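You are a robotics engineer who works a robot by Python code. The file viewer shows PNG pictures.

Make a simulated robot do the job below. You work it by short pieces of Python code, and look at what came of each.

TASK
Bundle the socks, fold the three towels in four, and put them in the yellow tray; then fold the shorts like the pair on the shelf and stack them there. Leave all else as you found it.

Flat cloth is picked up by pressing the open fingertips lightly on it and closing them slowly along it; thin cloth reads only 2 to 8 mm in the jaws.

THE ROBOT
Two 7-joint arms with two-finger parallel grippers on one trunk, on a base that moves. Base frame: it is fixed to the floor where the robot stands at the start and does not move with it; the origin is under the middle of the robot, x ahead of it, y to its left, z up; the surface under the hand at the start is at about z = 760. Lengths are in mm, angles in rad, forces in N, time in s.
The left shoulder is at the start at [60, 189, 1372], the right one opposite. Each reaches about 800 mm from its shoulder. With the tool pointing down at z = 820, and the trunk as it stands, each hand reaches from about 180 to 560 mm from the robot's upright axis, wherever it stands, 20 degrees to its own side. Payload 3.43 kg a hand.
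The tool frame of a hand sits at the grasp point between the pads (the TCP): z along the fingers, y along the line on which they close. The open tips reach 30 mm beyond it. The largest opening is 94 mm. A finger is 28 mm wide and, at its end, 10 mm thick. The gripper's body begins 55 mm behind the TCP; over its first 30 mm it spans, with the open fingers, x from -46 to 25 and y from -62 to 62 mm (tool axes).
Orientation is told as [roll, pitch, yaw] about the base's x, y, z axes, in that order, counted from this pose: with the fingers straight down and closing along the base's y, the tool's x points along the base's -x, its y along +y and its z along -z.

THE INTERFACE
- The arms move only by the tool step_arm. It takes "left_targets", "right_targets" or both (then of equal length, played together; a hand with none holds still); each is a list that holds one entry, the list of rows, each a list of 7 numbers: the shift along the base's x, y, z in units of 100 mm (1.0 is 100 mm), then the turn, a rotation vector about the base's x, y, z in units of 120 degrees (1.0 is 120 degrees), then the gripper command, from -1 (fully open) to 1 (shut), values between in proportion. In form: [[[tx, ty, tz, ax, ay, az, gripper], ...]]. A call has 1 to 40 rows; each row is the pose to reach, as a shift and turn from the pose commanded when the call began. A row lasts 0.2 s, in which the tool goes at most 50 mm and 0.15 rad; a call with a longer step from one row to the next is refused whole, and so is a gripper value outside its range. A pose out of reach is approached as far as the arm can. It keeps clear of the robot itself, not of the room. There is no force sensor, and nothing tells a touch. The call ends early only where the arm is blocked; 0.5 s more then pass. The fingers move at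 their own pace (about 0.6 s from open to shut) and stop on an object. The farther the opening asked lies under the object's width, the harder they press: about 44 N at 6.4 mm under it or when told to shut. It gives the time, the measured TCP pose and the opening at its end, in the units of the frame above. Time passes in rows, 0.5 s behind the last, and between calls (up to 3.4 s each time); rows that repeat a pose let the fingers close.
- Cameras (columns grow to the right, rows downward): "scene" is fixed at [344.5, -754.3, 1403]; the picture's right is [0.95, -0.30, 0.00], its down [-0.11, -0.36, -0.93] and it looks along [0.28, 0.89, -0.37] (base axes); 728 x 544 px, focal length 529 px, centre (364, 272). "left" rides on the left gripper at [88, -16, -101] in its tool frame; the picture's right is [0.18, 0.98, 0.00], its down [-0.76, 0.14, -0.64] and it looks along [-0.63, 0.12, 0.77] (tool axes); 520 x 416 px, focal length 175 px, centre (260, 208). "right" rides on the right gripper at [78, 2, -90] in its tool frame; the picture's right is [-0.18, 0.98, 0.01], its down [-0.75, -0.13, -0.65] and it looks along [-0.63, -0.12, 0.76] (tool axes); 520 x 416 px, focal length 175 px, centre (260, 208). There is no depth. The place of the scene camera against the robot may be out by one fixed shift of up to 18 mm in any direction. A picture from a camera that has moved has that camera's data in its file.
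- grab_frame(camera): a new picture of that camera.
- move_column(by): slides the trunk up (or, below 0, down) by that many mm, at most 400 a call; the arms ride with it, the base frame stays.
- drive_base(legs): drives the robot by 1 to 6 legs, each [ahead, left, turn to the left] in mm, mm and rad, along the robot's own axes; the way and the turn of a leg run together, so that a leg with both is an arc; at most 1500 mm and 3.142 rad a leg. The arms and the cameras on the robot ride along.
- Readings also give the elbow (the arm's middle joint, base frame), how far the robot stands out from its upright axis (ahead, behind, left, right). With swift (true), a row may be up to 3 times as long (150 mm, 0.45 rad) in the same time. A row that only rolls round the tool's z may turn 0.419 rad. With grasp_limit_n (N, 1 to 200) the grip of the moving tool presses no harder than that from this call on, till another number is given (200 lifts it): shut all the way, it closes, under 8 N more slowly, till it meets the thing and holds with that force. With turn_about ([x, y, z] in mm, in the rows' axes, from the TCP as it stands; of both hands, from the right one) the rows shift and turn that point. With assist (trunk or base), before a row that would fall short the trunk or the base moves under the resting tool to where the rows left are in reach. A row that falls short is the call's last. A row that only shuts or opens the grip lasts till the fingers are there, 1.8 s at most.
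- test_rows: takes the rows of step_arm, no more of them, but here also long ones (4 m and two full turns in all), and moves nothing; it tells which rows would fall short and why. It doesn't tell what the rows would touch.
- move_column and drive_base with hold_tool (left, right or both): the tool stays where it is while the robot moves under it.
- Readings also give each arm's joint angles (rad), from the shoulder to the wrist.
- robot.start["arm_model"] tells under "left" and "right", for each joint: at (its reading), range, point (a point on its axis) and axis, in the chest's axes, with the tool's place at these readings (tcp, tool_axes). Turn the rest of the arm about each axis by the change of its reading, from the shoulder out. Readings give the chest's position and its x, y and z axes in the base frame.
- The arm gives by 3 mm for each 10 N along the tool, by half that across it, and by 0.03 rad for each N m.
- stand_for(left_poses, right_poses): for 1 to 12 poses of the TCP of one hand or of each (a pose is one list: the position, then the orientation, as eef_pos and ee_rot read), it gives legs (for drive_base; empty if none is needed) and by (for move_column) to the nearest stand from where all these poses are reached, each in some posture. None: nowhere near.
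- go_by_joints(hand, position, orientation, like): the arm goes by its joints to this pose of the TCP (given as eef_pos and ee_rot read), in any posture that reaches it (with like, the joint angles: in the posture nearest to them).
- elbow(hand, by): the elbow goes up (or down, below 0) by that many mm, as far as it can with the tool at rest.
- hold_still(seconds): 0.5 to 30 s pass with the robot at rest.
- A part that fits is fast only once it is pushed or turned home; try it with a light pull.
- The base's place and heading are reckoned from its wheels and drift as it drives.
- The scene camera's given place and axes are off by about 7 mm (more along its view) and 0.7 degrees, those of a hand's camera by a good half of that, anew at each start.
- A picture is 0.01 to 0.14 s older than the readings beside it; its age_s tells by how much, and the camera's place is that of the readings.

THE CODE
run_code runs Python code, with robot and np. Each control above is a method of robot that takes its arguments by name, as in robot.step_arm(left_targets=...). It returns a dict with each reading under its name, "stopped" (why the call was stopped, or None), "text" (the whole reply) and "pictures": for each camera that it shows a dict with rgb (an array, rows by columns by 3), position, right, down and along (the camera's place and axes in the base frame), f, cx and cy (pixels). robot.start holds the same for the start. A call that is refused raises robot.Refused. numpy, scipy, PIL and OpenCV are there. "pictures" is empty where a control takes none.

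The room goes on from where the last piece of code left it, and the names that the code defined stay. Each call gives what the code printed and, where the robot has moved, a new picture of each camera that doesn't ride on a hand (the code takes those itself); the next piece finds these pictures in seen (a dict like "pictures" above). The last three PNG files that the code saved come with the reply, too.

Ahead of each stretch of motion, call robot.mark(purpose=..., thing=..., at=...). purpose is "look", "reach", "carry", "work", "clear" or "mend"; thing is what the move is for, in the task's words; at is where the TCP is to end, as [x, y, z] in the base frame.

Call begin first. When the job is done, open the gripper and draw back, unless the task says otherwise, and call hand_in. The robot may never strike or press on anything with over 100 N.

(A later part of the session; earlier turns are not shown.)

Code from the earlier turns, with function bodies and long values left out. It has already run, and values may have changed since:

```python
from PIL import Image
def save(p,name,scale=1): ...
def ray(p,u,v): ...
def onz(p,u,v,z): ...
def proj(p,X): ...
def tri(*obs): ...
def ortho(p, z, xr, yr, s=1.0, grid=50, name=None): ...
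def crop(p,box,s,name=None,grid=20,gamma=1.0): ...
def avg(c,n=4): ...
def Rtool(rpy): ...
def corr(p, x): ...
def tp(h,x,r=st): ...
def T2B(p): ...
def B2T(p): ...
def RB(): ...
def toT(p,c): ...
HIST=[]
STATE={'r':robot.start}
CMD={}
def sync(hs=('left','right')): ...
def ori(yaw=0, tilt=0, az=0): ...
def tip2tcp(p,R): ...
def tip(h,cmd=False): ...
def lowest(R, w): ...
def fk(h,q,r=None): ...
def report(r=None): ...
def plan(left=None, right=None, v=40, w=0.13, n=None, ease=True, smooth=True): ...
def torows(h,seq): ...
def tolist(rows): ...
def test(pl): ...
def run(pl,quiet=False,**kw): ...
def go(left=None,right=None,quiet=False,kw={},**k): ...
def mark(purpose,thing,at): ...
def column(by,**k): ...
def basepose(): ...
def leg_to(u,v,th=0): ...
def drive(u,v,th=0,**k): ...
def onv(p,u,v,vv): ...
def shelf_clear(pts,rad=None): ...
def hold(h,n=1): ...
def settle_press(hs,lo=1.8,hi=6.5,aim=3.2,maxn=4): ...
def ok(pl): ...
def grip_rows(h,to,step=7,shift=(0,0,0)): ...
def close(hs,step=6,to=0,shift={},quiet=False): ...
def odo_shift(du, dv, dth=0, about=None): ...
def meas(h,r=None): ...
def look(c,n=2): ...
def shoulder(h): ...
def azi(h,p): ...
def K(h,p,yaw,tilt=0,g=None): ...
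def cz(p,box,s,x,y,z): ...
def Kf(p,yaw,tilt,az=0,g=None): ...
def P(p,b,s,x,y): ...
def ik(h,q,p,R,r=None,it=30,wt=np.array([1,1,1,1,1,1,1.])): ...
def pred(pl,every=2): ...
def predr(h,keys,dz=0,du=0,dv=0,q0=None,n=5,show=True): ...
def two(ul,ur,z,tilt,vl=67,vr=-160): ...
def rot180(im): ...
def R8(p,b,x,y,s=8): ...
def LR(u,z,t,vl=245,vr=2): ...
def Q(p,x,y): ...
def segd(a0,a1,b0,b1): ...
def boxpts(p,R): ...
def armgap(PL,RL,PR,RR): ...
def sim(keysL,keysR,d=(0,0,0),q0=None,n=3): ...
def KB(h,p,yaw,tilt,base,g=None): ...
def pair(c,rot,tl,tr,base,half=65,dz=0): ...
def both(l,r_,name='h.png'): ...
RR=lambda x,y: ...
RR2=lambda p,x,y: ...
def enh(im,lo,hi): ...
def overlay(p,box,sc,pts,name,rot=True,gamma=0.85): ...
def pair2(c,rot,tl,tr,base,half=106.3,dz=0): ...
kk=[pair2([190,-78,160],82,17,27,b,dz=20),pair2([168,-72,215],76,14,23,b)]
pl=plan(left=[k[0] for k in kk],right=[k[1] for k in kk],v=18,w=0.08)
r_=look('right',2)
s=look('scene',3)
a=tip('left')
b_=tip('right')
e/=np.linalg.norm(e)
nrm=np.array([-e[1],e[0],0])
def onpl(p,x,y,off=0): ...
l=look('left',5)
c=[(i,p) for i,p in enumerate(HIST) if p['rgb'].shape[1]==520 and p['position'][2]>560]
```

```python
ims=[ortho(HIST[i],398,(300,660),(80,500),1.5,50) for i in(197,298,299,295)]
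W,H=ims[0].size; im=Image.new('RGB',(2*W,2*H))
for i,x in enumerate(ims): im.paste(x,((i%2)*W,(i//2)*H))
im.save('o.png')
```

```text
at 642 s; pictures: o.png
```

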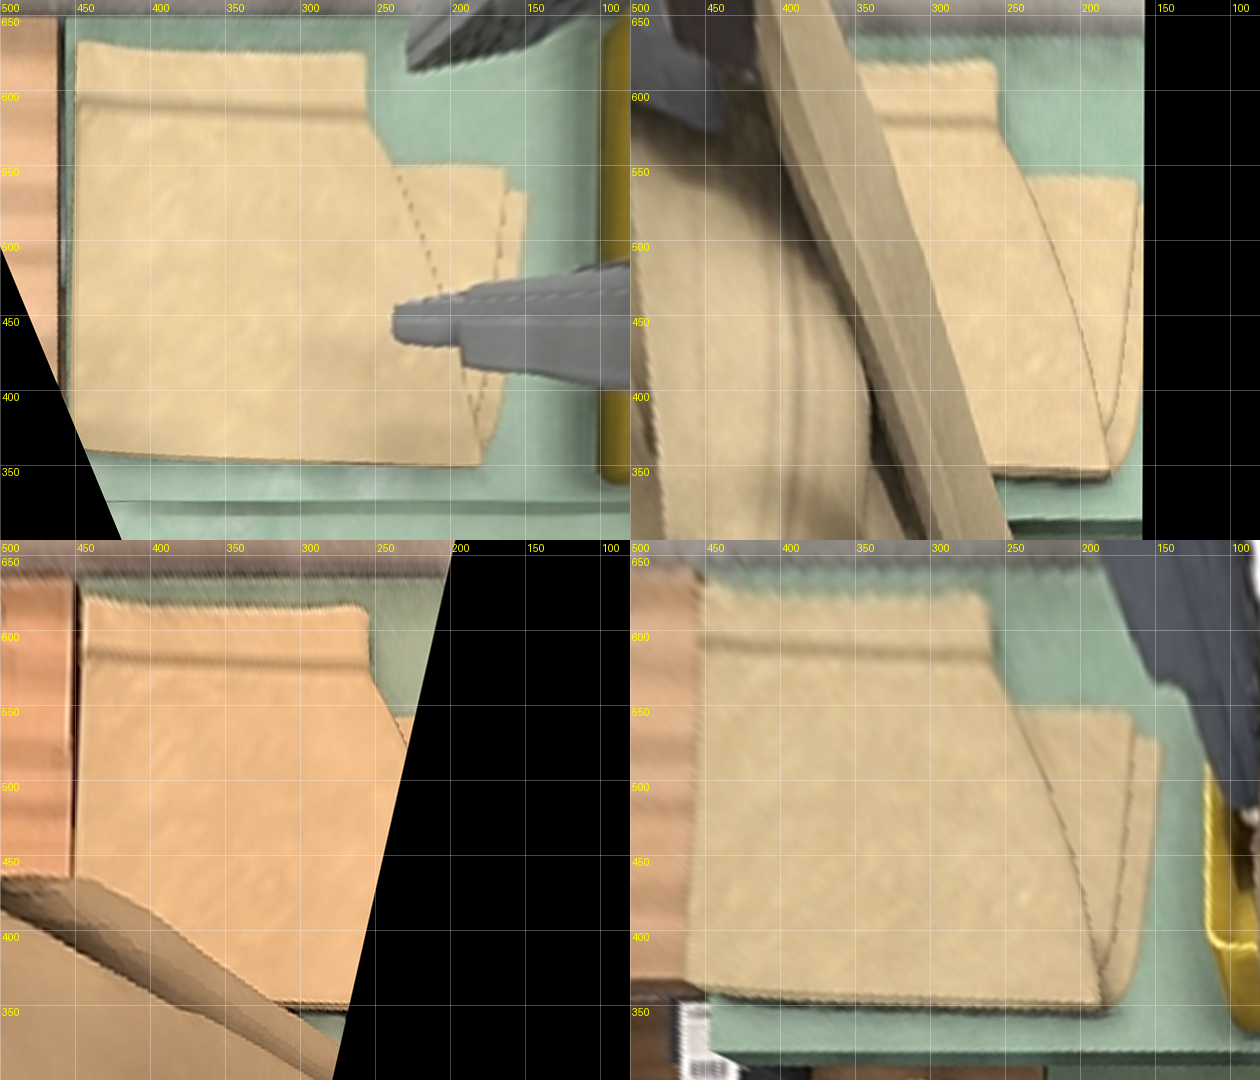

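```python
b=(-290,44); d=(8,70,-152)
def pair3(c,rot,kl,kr,half=106.3,dz=0):
    a=np.radians(rot); e=np.array([-np.sin(a),np.cos(a),0])*np.sqrt(half**2-dz**2/4); c=np.array(c,float)
    return Kf(c+e-[0,0,dz/2],rot-88,*kl),Kf(c-e+[0,0,dz/2],rot-89,*kr)
kk=[pair3([180,40,180],78,(18,-26),(24,16)),pair3([186,100,100],81,(21,-26),(25,20)),pair3([192,145,24],84,(22,-28),(25,22))]
q=sim([k[0] for k in kk],[k[1] for k in kk],d=d)
```

```text
[ 76.  62. 180.] [284.  18. 180.] res 0 gap 71 40 shelf 59 qL [-0.5  1.5 -1.2  0.   1.6] qR [-0.3  1.7 -0.2  0.1  0.7]
[ 81. 117. 100.] [291.  83. 100.] res 124 gap 7 43 shelf 74 qL [-0.3  1.1 -0.5 -0.1  0.7] qR [-0.4  1.3 -0.5  0.1  1.1]
[ 86. 156.  24.] [298. 134.  24.] res 0 gap 87 45 shelf 105 qL [-0.1  1.  -0.4 -0.3  0.5] qR [-0.5  0.9 -0.3  0.2  0.9]
at 642 s; pictures: none, as the robot has not moved
```

```python
for kls in[[(12,-30),(10,-45),(10,-60)],[(22,-22),(28,-15),(30,-12)],[(8,-20),(6,-40),(8,-70)]]:
  for krs in[[(23,16),(22,22),(21,26)]]:
    kk=[pair3([180,40,180],78,kls[0],krs[0]),pair3([186,100,100],81,kls[1],krs[1]),pair3([192,145,24],84,kls[2],krs[2])]
    print(kls); q=sim([k[0] for k in kk],[k[1] for k in kk],d=d,n=6)
```

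```text
[(12, -30), (10, -45), (10, -60)]
[ 76.  62. 180.] [284.  18. 180.] res 0 gap 62 34 shelf 58 qL [-0.5  1.8 -1.1 -0.   1.4] qR [-0.3  1.6 -0.1  0.1  0.6]
[ 81. 117. 100.] [291.  83. 100.] res 0 gap 62 32 shelf 65 qL [-0.3  1.5 -1.1 -0.1  1.3] qR [-0.4  1.3 -0.1  0.1  0.6]
[ 86. 156.  24.] [298. 134.  24.] res 0 gap 65 31 shelf 88 qL [-0.1  1.2 -1.2 -0.1  1.3] qR [-0.5  0.9 -0.   0.3  0.6]
[(22, -22), (28, -15), (30, -12)]
[ 76.  62. 180.] [284.  18. 180.] res 0 gap 69 40 shelf 58 qL [-0.5  1.4 -1.3  0.1  1.6] qR [-0.3  1.6 -0.1  0.1  0.6]
[ 81. 117. 100.] [291.  83. 100.] res 99 gap 44 39 shelf 65 qL [-0.4  1.2 -2.9  0.4  3. ] qR [-0.4  1.3 -0.1  0.1  0.6]
[ 86. 156.  24.] [298. 134.  24.] res 83 gap 66 32 shelf 88 qL [-0.3  0.9 -2.9  0.5  3. ] qR [-0.5  0.9 -0.   0.3  0.6]
[(8, -20), (6, -40), (8, -70)]
[ 76.  62. 180.] [284.  18. 180.] res 0 gap 40 28 shelf 58 qL [-0.5  2.  -1.   0.   1.3] qR [-0.3  1.6 -0.1  0.1  0.6]
[ 81. 117. 100.] [291.  83. 100.] res 0 gap 40 27 shelf 65 qL [-0.3  1.6 -1.1 -0.   1.3] qR [-0.4  1.3 -0.1  0.1  0.6]
[ 86. 156.  24.] [298. 134.  24.] res 0 gap 48 27 shelf 88 qL [-0.1  1.4 -1.1 -0.1  1.2] qR [-0.5  0.9 -0.   0.3  0.6]
at 642 s; pictures: none, as the robot has not moved
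```

```python
mark('mend','shorts',[192,145,55])
column(-150); drive(-290,44)
kls=[(12,-30),(10,-45),(10,-60)]; krs=[(23,16),(22,22),(21,26)]
kk=[pair3([182,48,175],78,kls[0],krs[0]),pair3([187,110,98],81,kls[1],krs[1]),pair3([192,160,26],84,kls[2],krs[2])]
sim([k[0] for k in kk],[k[1] for k in kk],n=6)
pl=plan(left=[k[0] for k in kk],right=[k[1] for k in kk],v=20,w=0.08); pred(pl); assert ok(pl); run(pl)
l=look('left',3); r_=look('right',2); both(l,r_)
s=look('scene',3); crop(s,(190,300,410,460),5,'s.png',10,0.8)
ortho(s,15,(0,420),(-150,250),2.2,50,'o.png')
```

```text
left tip [ 65.2 -46.  234.5] err [0. 0. 0.] [0. 0. 0.] open 6.5 elbow [-76.  41. 720.] shelf 250 q [-0.64  0.39  0.47  2.   -0.95  0.08  1.38]
right tip [271. -97. 236.] err [0. 0. 0.] [0. 0. 0.] open 4.4 elbow [  19. -155.  671.] shelf 70 q [-0.23  0.86  0.04  1.72  0.01  0.12  0.44]
t 644.5 base [-298.  -26.] -0.004 shoulder z 495
left tip [ 73.1  28.2 234.3] err [0. 0. 0.] [0. 0. 0.] open 6.5 elbow [-68. 115. 719.] shelf 242 q [-0.64  0.39  0.47  2.   -0.95  0.07  1.38]
right tip [279.7 -22.7 235.4] err [0. 0. 0.] [0. 0. 0.] open 4.4 elbow [ 28. -81. 671.] shelf 61 q [-0.23  0.86  0.04  1.72  0.01  0.12  0.44]
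t 646.5 base [-294.   50.] 0.0 shoulder z 495
[ 78.  70. 175.] [286.  26. 175.] res 0 gap 62 34 shelf 57 qL [-0.5  1.7 -1.1 -0.   1.4] qR [-0.3  1.6 -0.2  0.1  0.7]
[ 82. 127.  98.] [292.  93.  98.] res 0 gap 62 32 shelf 65 qL [-0.3  1.4 -1.1 -0.1  1.3] qR [-0.4  1.2 -0.1  0.2  0.7]
[ 86. 171.  26.] [298. 149.  26.] res 0 gap 65 31 shelf 88 qL [-0.1  1.2 -1.2 -0.2  1.2] qR [-0.5  0.8 -0.1  0.4  0.6]
left shelf [238, 236, 233, 231, 229, 228, 228, 229, 230, 230, 230, 227, 225, 222, 219, 218] res 0 j6 [0.06, 0.03, -0.01, -0.04, -0.07, -0.1, -0.13, -0.15] q end [-0.1   0.76  1.1   1.23 -1.2  -0.15  1.23]
right shelf [58, 57, 56, 58, 61, 66, 70, 74, 79, 83, 87, 92, 97, 104, 111, 114] res 0 j6 [0.12, 0.1, 0.09, 0.1, 0.13, 0.17, 0.24, 0.33] q end [-0.51  1.74 -0.11  0.78 -0.06  0.36  0.65]
16 rows: every row is in reach
left tip [ 86.1 170.8  26. ] err [-0.4 -0.3 -0. ] [-0.    -0.006 -0.004] open 6.5 elbow [ 17. 211. 533.] shelf 220 q [-0.1   0.75  1.11  1.24 -1.12 -0.16  1.15]
right tip [297.  149.   27.9] err [-0.8  0.   1.9] [ 0.002 -0.002 -0.002] open 4.4 elbow [ 42.  12. 431.] shelf 115 q [-0.51  1.7  -0.07  0.8  -0.07  0.34  0.66]
t 651.0 base [-294.   50.] 0.0 shoulder z 495
at 651 s; pictures: scene, h.png, s.png, o.png
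```

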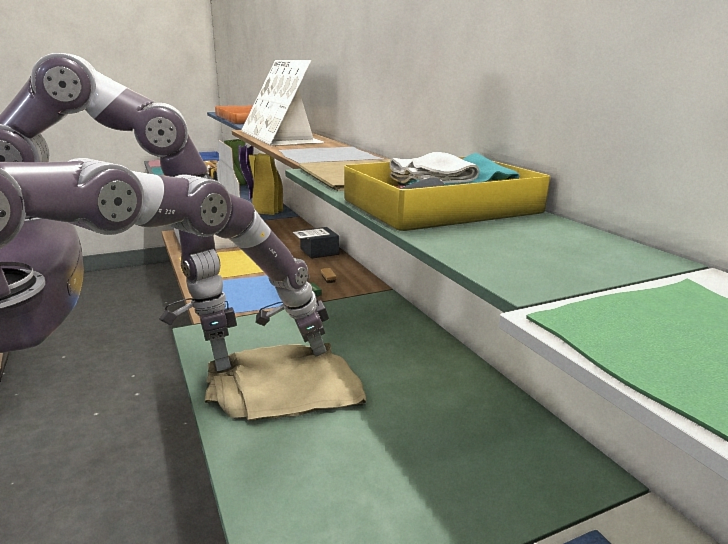

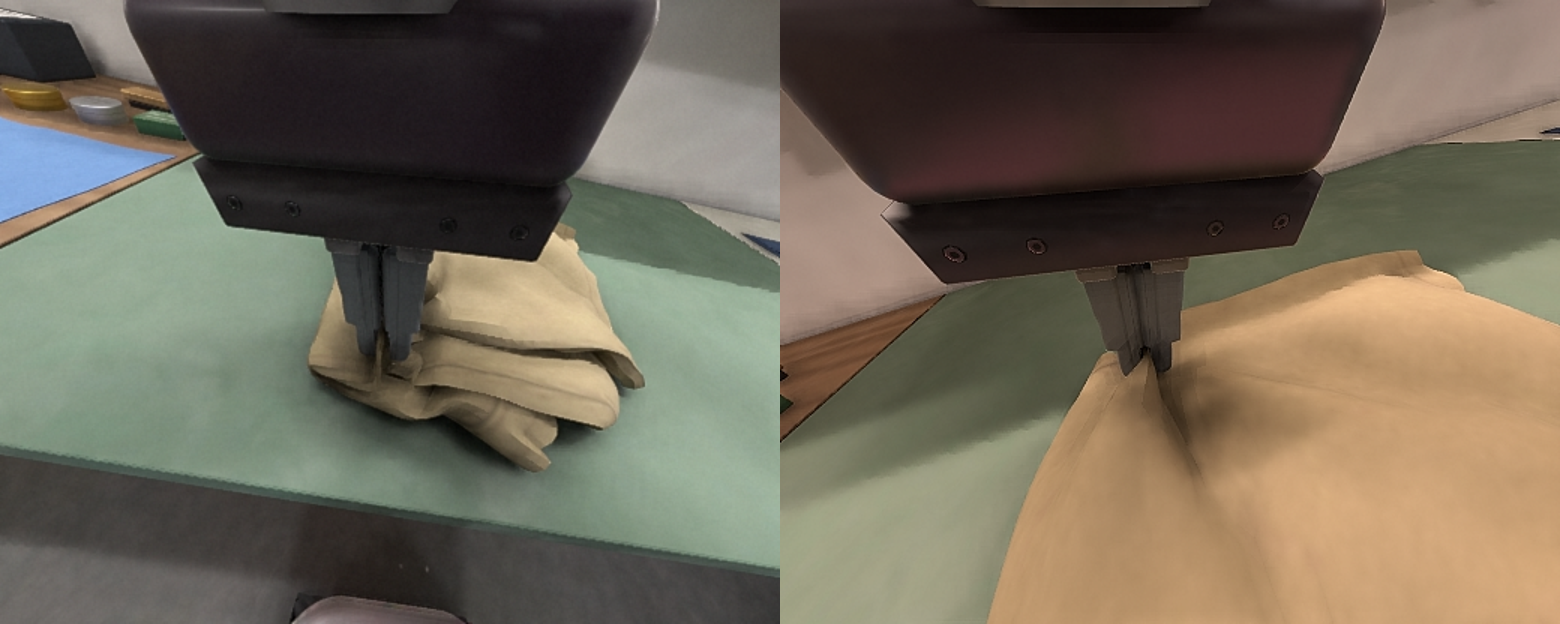

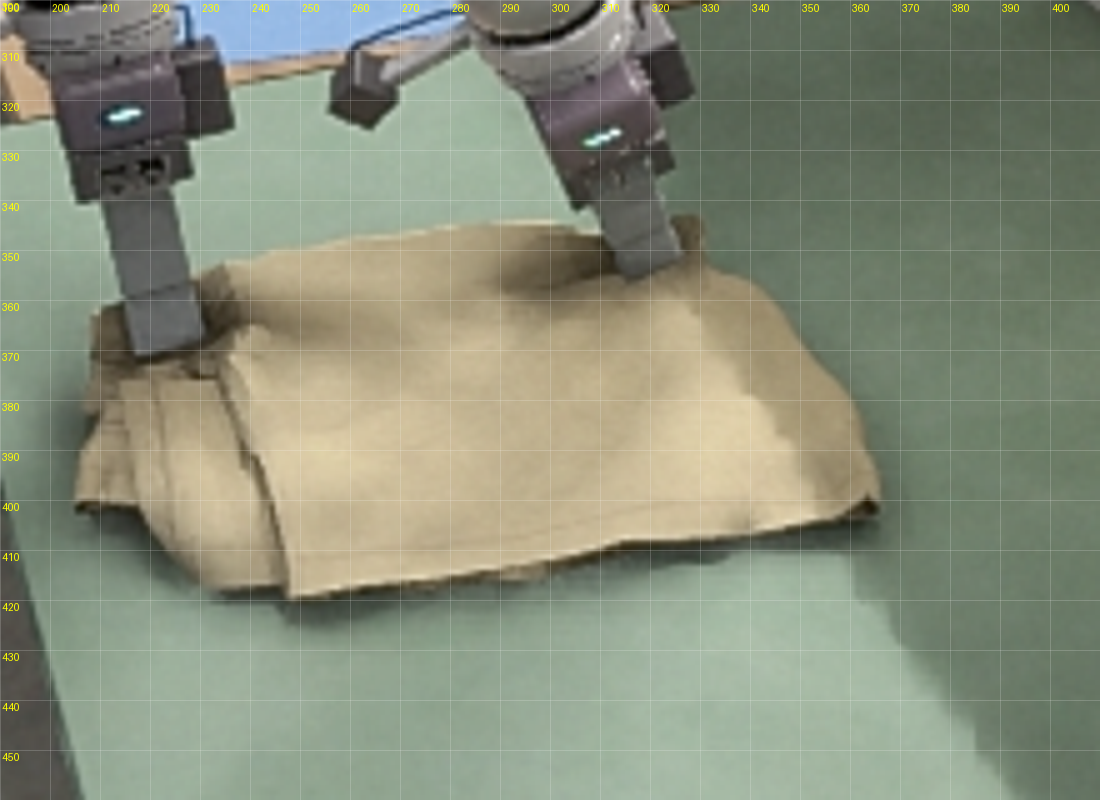

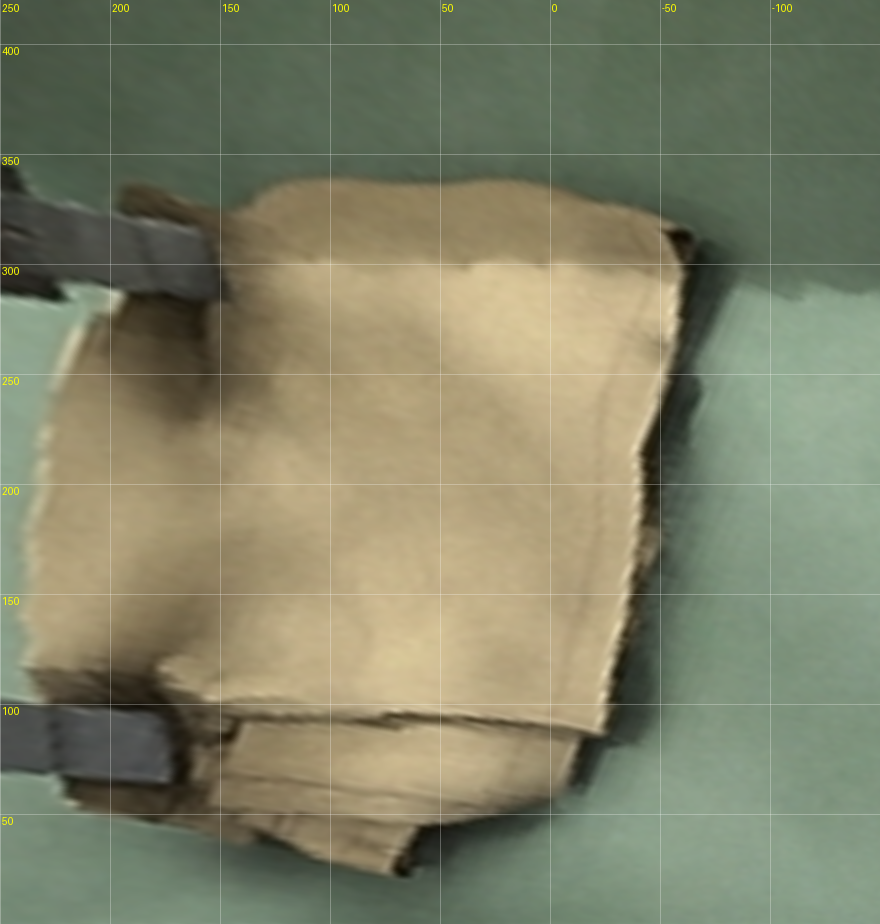

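```python
mark('mend','shorts',[192,275,55])
go(left=[(tip('left',True)+[0,4,8],None,None)],right=[(tip('right',True)+[0,4,8],None,None)],v=10,quiet=True)
drive(-294,165)
l=look('left',3); r_=look('right',2); both(l,r_)
s=look('scene',3); crop(s,(180,290,380,430),5.5,'s.png',10,0.8)
ortho(s,15,(0,420),(-50,350),2.2,50,'o.png')
```

```text
left tip [ 87.1 287.2  33.9] err [0. 0. 0.] [0. 0. 0.] open 6.5 elbow [ 19. 327. 541.] shelf 219 q [-0.09  0.73  1.09  1.28 -1.13 -0.16  1.15]
right tip [297.5 263.4  33.5] err [0. 0. 0.] [0. 0. 0.] open 4.2 elbow [ 42. 127. 437.] shelf 111 q [-0.52  1.68 -0.07  0.82 -0.07  0.35  0.67]
t 654.3 base [-294.  162.] -0.001 shoulder z 495
at 654 s; pictures: scene, h.png, s.png, o.png
```

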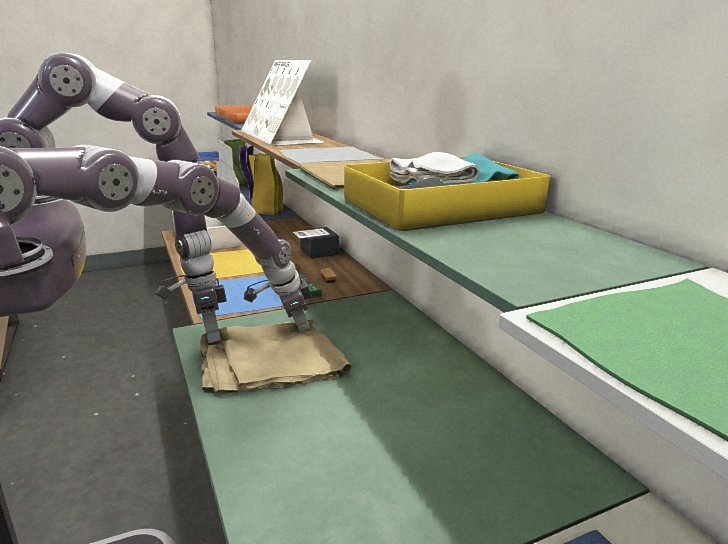

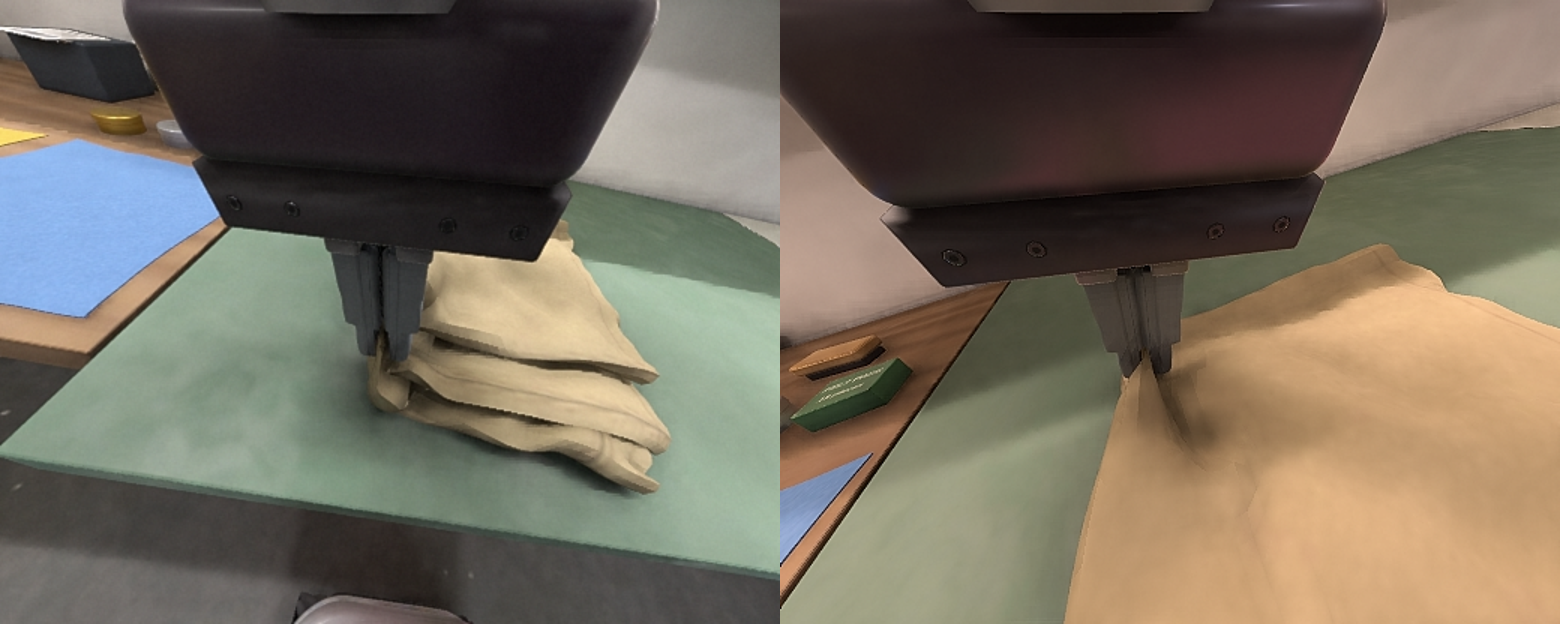

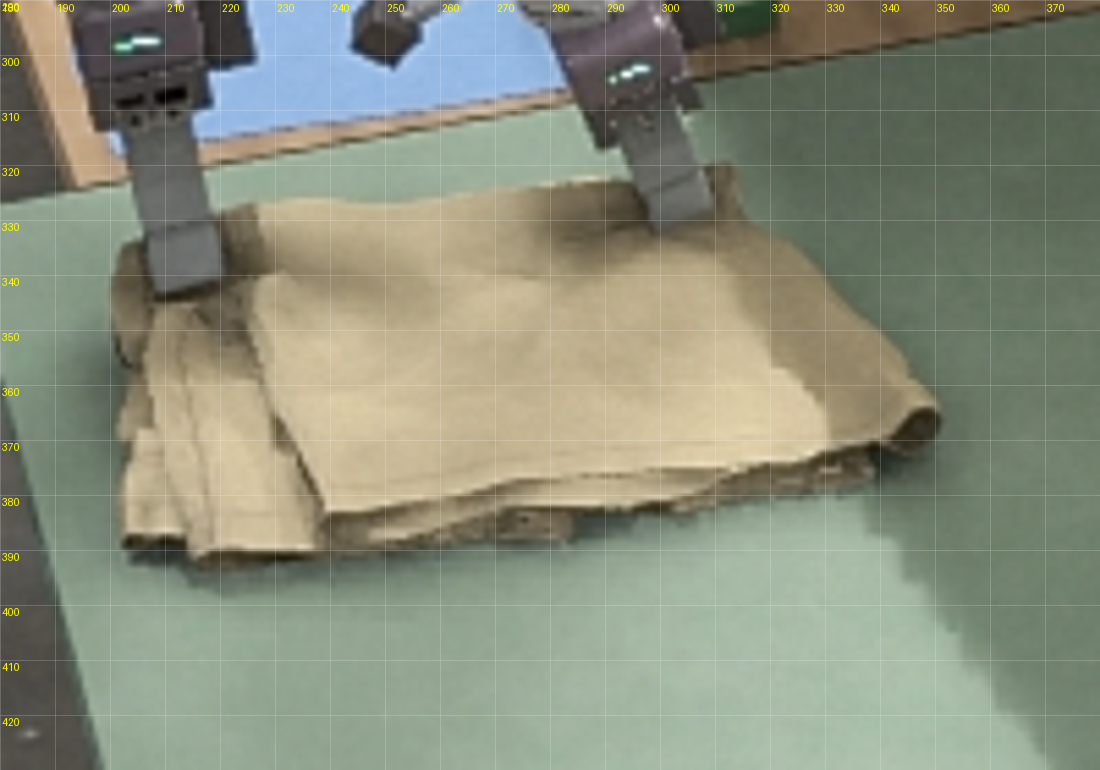

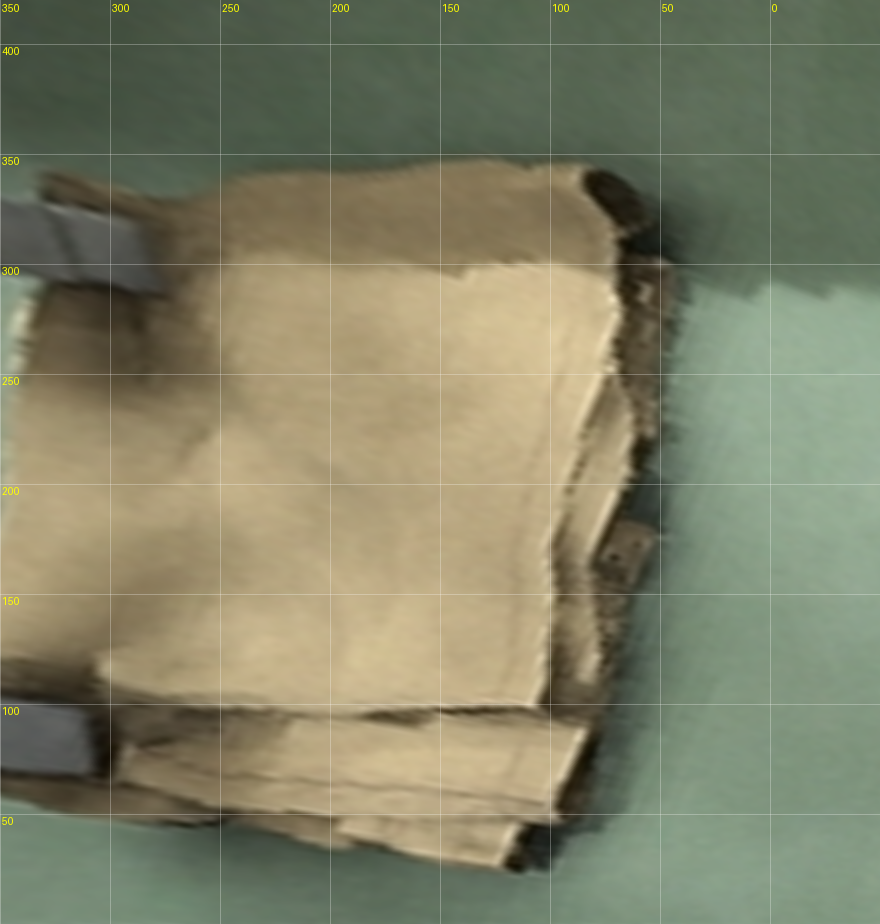

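```python
b=(-275,290)
sim([Kf([87,287,34],-4,10,-60),Kf([87,280,70],-4,14,-50),Kf([88,275,8],-4,14,-50)],[Kf([297,263,34],-5,21,26),Kf([297,262,70],-5,21,-15),Kf([297,258,8],-5,21,-18)],d=(b[0]+294,b[1]-162,0),n=6)
mark('mend','shorts',[192,275,60])
drive(*b,hold_tool='both'); print([x for x in STATE['r']['text'].splitlines() if 'reach' in x or 'short' in x])
```

```text
[ 87 287  34] [297 263  34] res 0 gap 43 30 shelf 93 qL [-0.5  1.3 -0.9 -0.1  1.4] qR [-0.3  1.   0.7  0.1 -0.3]
[ 87 280  70] [297 262  70] res 0 gap 23 28 shelf 89 qL [-0.5  1.2 -0.8 -0.1  1.3] qR [-0.4  1.4 -1.   0.3  1.4]
[ 88 275   8] [297 258   8] res 0 gap 18 29 shelf 92 qL [-0.5  0.9 -0.8 -0.1  1.3] qR [-0.4  1.2 -1.   0.3  1.4]
left tip [ 86.2 289.6  33.9] err [0. 0. 0.] [0. 0. 0.] open 6.5 elbow [ 13. 353. 539.] shelf 223 q [-0.51  0.78  1.01  1.27 -0.89 -0.11  1.33]
right tip [296.4 267.2  33.9] err [0. 0. 0.] [0. 0. 0.] open 4.2 elbow [ 76. 187. 484.] shelf 100 q [-0.29  1.25  0.49  0.95  0.62  0.1  -0.22]
t 657.7 base [-274.  291.] 0.004 shoulder z 495
[]
at 658 s; pictures: scene
```

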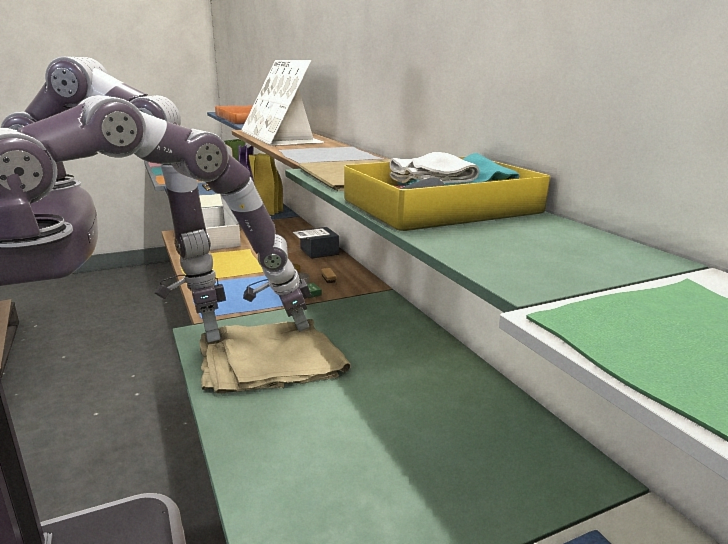

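```python
pL=tip('left',True); pR=tip('right',True)
kL=[(pL+[0,20,0],CMD['left'][1],48),Kf([88,300,62],-4,13,-52,66),Kf([88,285,78],-4,15,-48,72)]
kR=[(pR+[0,20,2],CMD['right'][1],48),Kf([296,280,66],-5,19,5,60),Kf([296,262,80],-5,19,-18,62)]
sim(kL,kR,n=6)
pl=plan(left=kL,right=kR,v=[10,18,18],w=0.09); pred(pl); assert ok(pl); run(pl)
l=look('left',3); r_=look('right',3); both(l,r_)
s=look('scene',3); crop(s,(180,290,380,430),5.5,'s.png',10,0.8)
a=ortho(l,18,(0,200),(50,350),3,25); b2=ortho(r_,18,(200,400),(50,350),3,25)
im=Image.new('RGB',(900,1200)); im.paste(b2,(0,0)); im.paste(a,(0,600)); im.save('o.png')
```

```text
[ 86. 310.  34.] [296. 287.  36.] res 0 gap 44 30 shelf 98 qL [-0.4  1.3 -0.9 -0.1  1.3] qR [-0.3  1.   0.5  0.1 -0.1]
[ 88 300  62] [296 280  66] res 0 gap 39 29 shelf 86 qL [-0.5  1.2 -0.8 -0.1  1.2] qR [-0.4  1.3 -0.6  0.2  1.1]
[ 88 285  78] [296 262  80] res 0 gap 31 31 shelf 78 qL [-0.5  1.2 -0.8 -0.1  1.2] qR [-0.4  1.2 -0.8  0.3  1.2]
left shelf [220, 220, 221, 227, 233, 237, 240] res 0 j6 [-0.12, -0.12, -0.13, -0.12] q end [-0.52  0.47  1.29  1.21 -0.77 -0.12  1.23]
right shelf [99, 98, 97, 89, 83, 79, 78] res 0 j6 [0.1, 0.08, 0.19, 0.31] q end [-0.4   1.4  -0.08  1.34 -0.79  0.31  1.22]
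7 rows: every row is in reach
left tip [ 88.  285.3  77.9] err [ 0.   0.3 -0.1] [-0.001  0.     0.002] open 72.3 elbow [-23. 370. 573.] shelf 242 q [-0.52  0.46  1.3   1.22 -0.74 -0.12  1.2 ]
right tip [296.2 262.1  79.6] err [ 0.3  0.1 -0.4] [ 0.002  0.002 -0.004] open 61.9 elbow [ 75. 223. 525.] shelf 79 q [-0.4   1.26  0.22  1.17 -0.74  0.32  1.17]
t 659.7 base [-274.  290.] 0.004 shoulder z 495
at 660 s; pictures: scene, h.png, s.png, o.png
```

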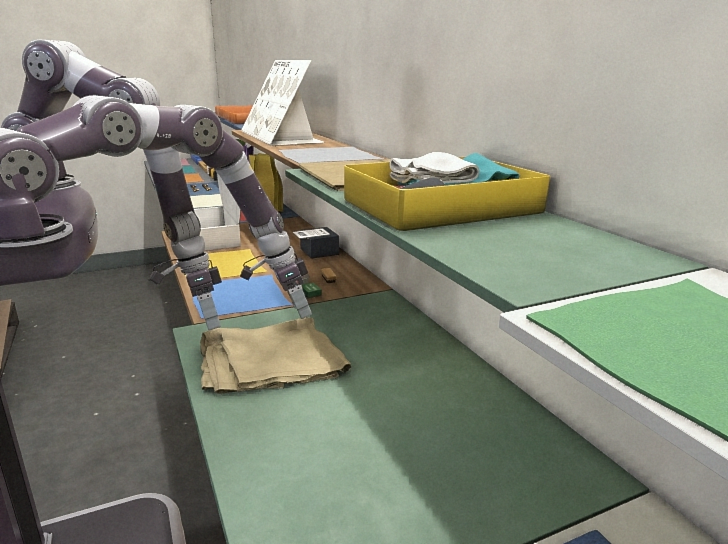

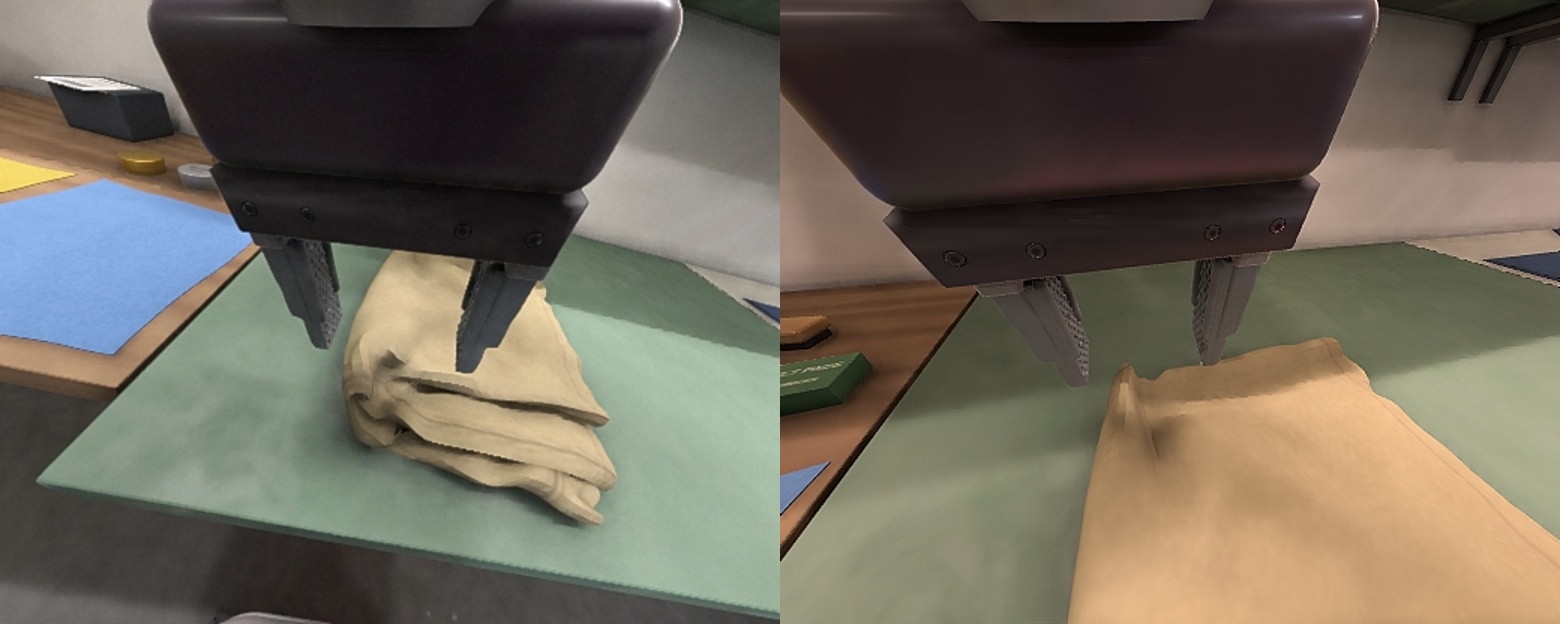

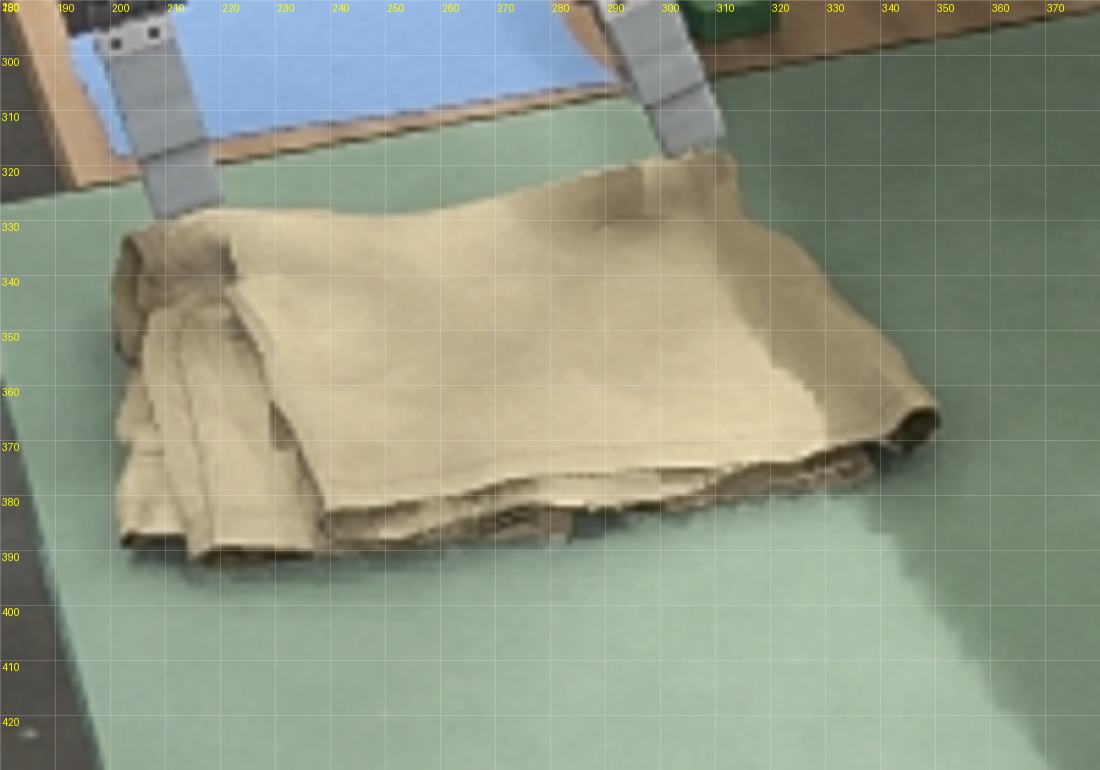

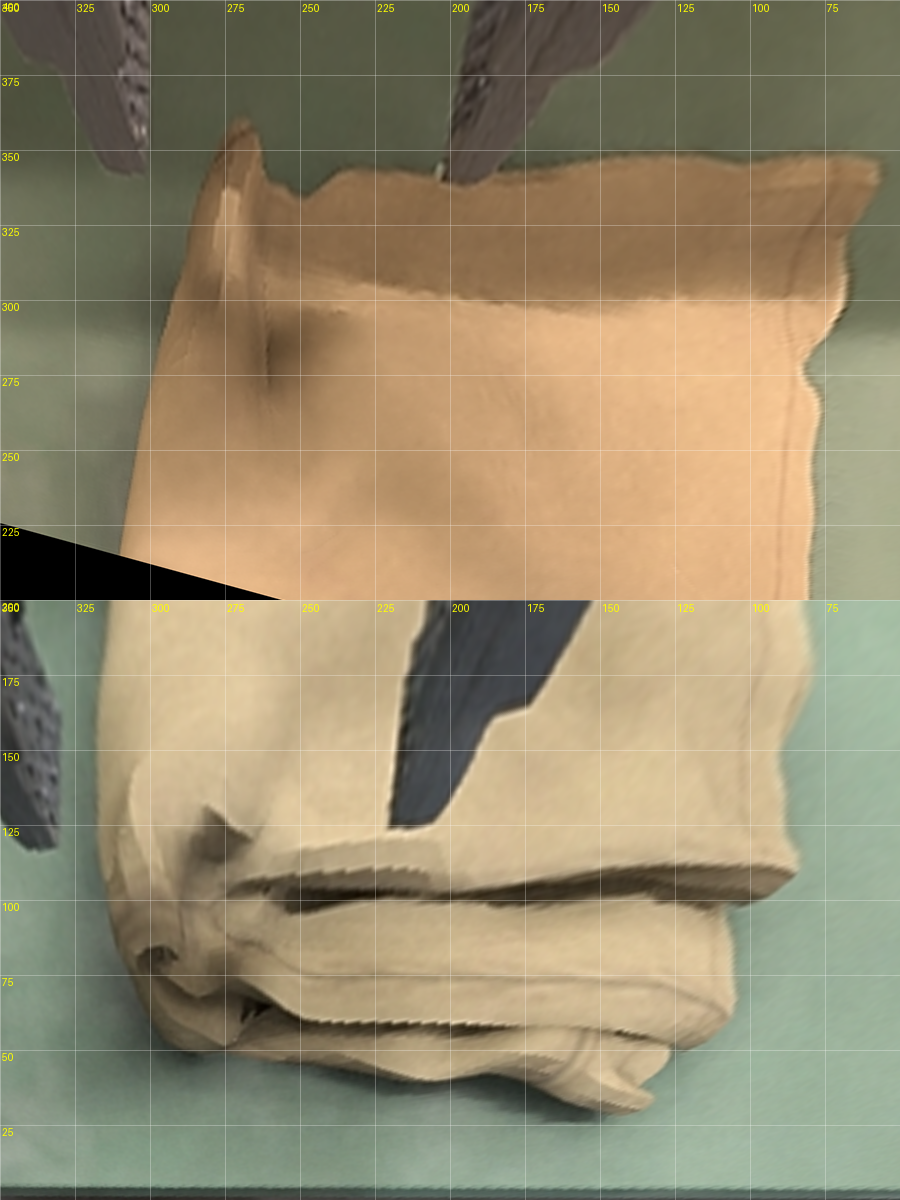

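```python
kL=[Kf([92,268,66],-4,12,-38,46),Kf([95,261,50],-4,11,-30,46),Kf([95,261,13],-4,11,-30,46)]
kR=[Kf([285,170,85],-5,18,0,56),Kf([265,78,45],-6,17,16,56),Kf([265,78,5],-6,17,18,56)]
q=sim(kL,kR,n=6)
q=sim([Kf([96,295,50],-4,12,-35),Kf([98,345,45],-4,12,-45),Kf([98,345,32],-4,12,-45)],[Kf([268,125,85],-6,17,10),Kf([272,185,120],-6,19,5),Kf([270,148,16],-6,17,10)],q0=q,n=6)
```

```text
[ 92 268  66] [285 170  85] res 0 gap 40 33 shelf 79 qL [-0.6  1.2 -0.7 -0.   1.2] qR [-0.2  1.4 -0.9  0.1  1.1]
[ 95 261  50] [265  78  45] res 0 gap 92 46 shelf 87 qL [-0.6  1.1 -0.7  0.   1.3] qR [ 0.1  1.6 -1.2 -0.1  1.2]
[ 95 261  13] [265  78   5] res 0 gap 129 112 shelf 101 qL [-0.6  0.9 -0.7  0.   1.3] qR [ 0.1  1.5 -1.2 -0.1  1.2]
[ 96 295  50] [268 125  85] res 0 gap 132 97 shelf 92 qL [-0.5  1.1 -0.8 -0.   1.2] qR [-0.   1.6 -0.9 -0.1  1.1]
[ 98 345  45] [272 185 120] res 0 gap 129 93 shelf 87 qL [-0.3  1.1 -0.9 -0.1  1.2] qR [-0.2  1.4 -0.8  0.   1. ]
[ 98 345  32] [270 148  16] res 0 gap 131 98 shelf 93 qL [-0.3  1.1 -0.9 -0.1  1.1] qR [-0.1  1.3 -0.8 -0.   1. ]
at 660 s; pictures: none, as the robot has not moved
```

```python
mark('mend','shorts',[265,78,35])
kL=[Kf([92,268,72],-4,12,-38,46),Kf([95,261,56],-4,11,-30,46),Kf([95,261,16],-4,11,-30,46)]
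kR=[Kf([285,170,88],-5,18,0,56),Kf([265,80,50],-6,17,16,56),Kf([265,80,6],-6,17,18,56)]
pl=plan(left=kL[:2],right=kR[:2],v=[28,26],w=0.1); pred(pl); assert ok(pl); run(pl,quiet=True)
l=look('left',3); r_=look('right',3); both(l,r_)
a=ortho(l,30,(0,200),(150,350),3,25); b2=ortho(r_,10,(180,380),(0,200),3,25)
im=Image.new('RGB',(1200,600)); im.paste(a,(0,0)); im.paste(b2,(600,0)); im.save('o.png')
```

```text
left shelf [239, 238, 236, 235, 234, 234, 234, 234, 234] res 0 j6 [-0.11, -0.05, -0.01, 0.02, 0.03] q end [-0.63  0.65  1.16  1.11 -0.72  0.03  1.27]
right shelf [78, 78, 79, 82, 84, 88, 92, 97, 99] res 0 j6 [0.29, 0.15, 0.02, -0.07, -0.12] q end [ 0.1   1.4  -0.09  1.61 -1.15 -0.12  1.17]
9 rows: every row is in reach
at 663 s; pictures: scene, h.png, o.png
```

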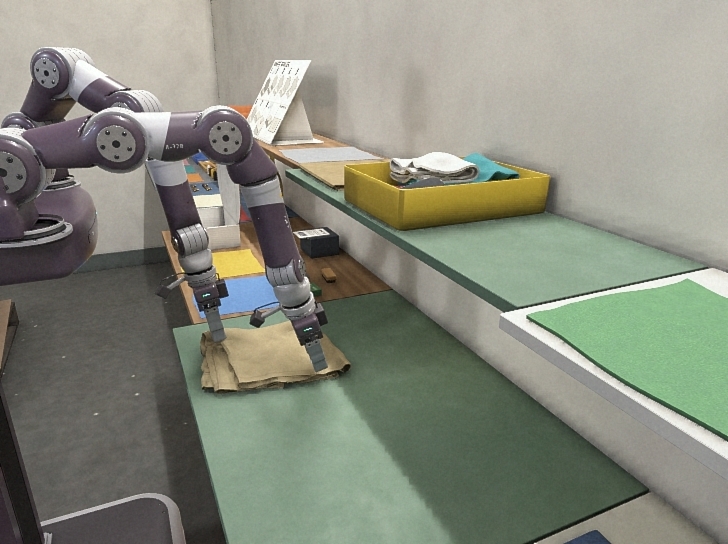

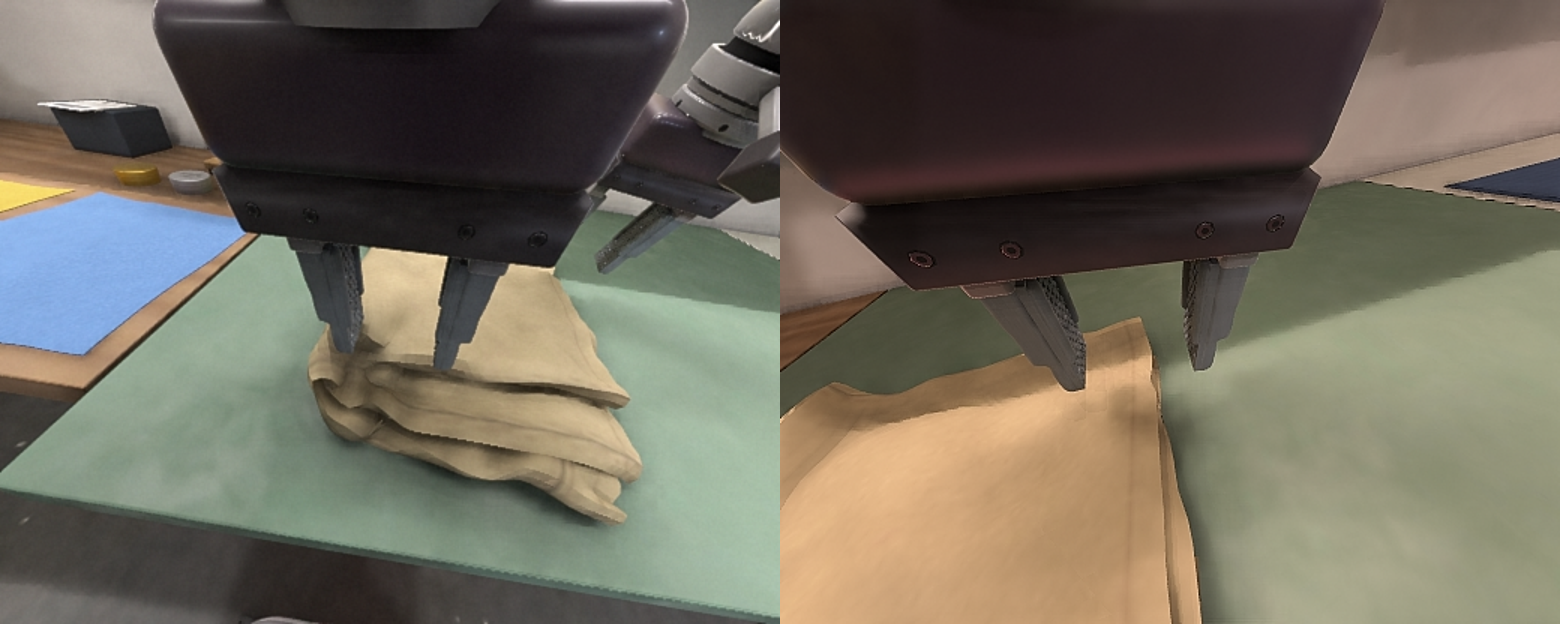

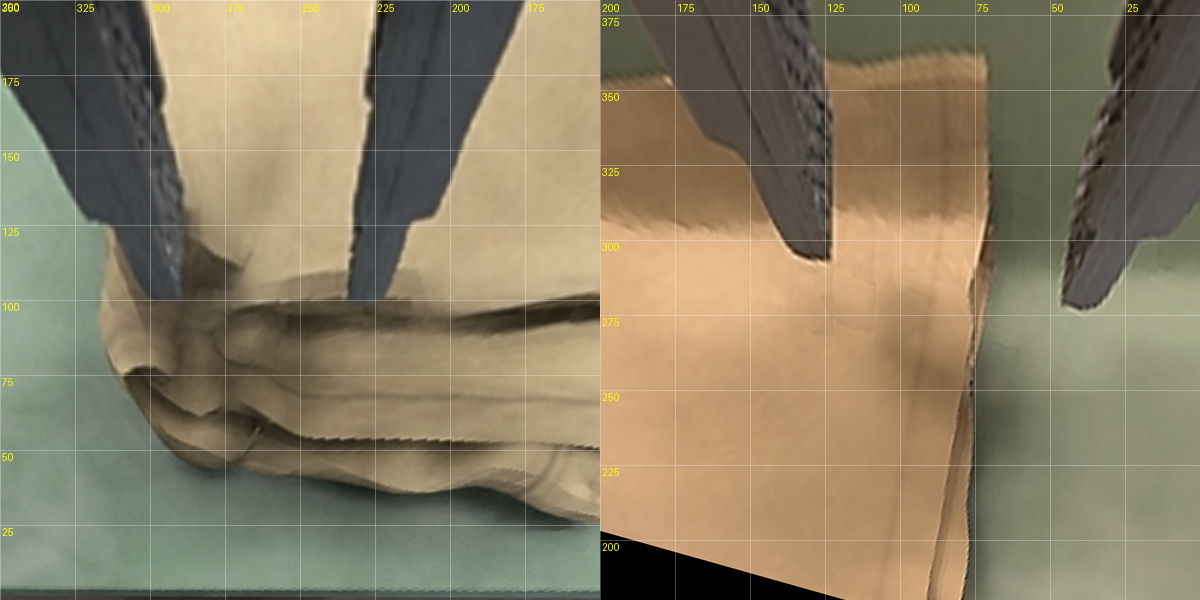

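```python
pl=plan(left=[Kf([99,260,17],-4,11,-30,46)],right=[Kf([265,90,5],-4,17,18,56)],v=13); pred(pl); assert ok(pl); run(pl,quiet=True)
settle_press(['right']); 
e=(meas('left')[0]-CMD['left'][0])[2]; print('left err',e)
if e<0.9: go(left=[(tip('left',True)-[0,0,3],None,None)],v=10,ease=False,quiet=True); print((meas('left')[0]-CMD['left'][0])[2])
l0=look('left',2); r0=look('right',2); both(l0,r0,'h0.png')
close(['left','right'],step=6,shift={'left':(0,12,0),'right':(0,12,0)})
l=look('left',2); r_=look('right',2); both(l,r_)
```

```text
left shelf [234, 235, 235, 235, 236, 236] res 0 j6 [0.03, 0.03, 0.03] q end [-0.62  0.8   1.18  0.95 -0.7   0.03  1.25]
right shelf [100, 101, 103, 105, 106, 107] res 0 j6 [-0.12, -0.12, -0.12] q end [ 0.08  1.51 -0.04  1.45 -1.14 -0.12  1.14]
6 rows: every row is in reach
pressed: {'right': (np.float64(8.5), np.float64(3.5))}
left err 0.7511844965701258
1.3511844965700348
left tip [ 99.3 272.   16.6] err [0.1 0.2 2.6] [-0.003 -0.005 -0.003] open 3.9 elbow [-18. 346. 511.] shelf 239 q [-0.59  0.76  1.26  0.91 -0.71  0.02  1.22]
right tip [264.6 101.8   8.7] err [-0.4 -0.3  3.7] [0.003 0.    0.001] open 8.1 elbow [104.  85. 492.] shelf 108 q [ 0.05  1.48 -0.    1.45 -1.07 -0.12  1.1 ]
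t 667.3 base [-274.  290.] 0.004 shoulder z 495
at 667 s; pictures: scene, h0.png, h.png
```

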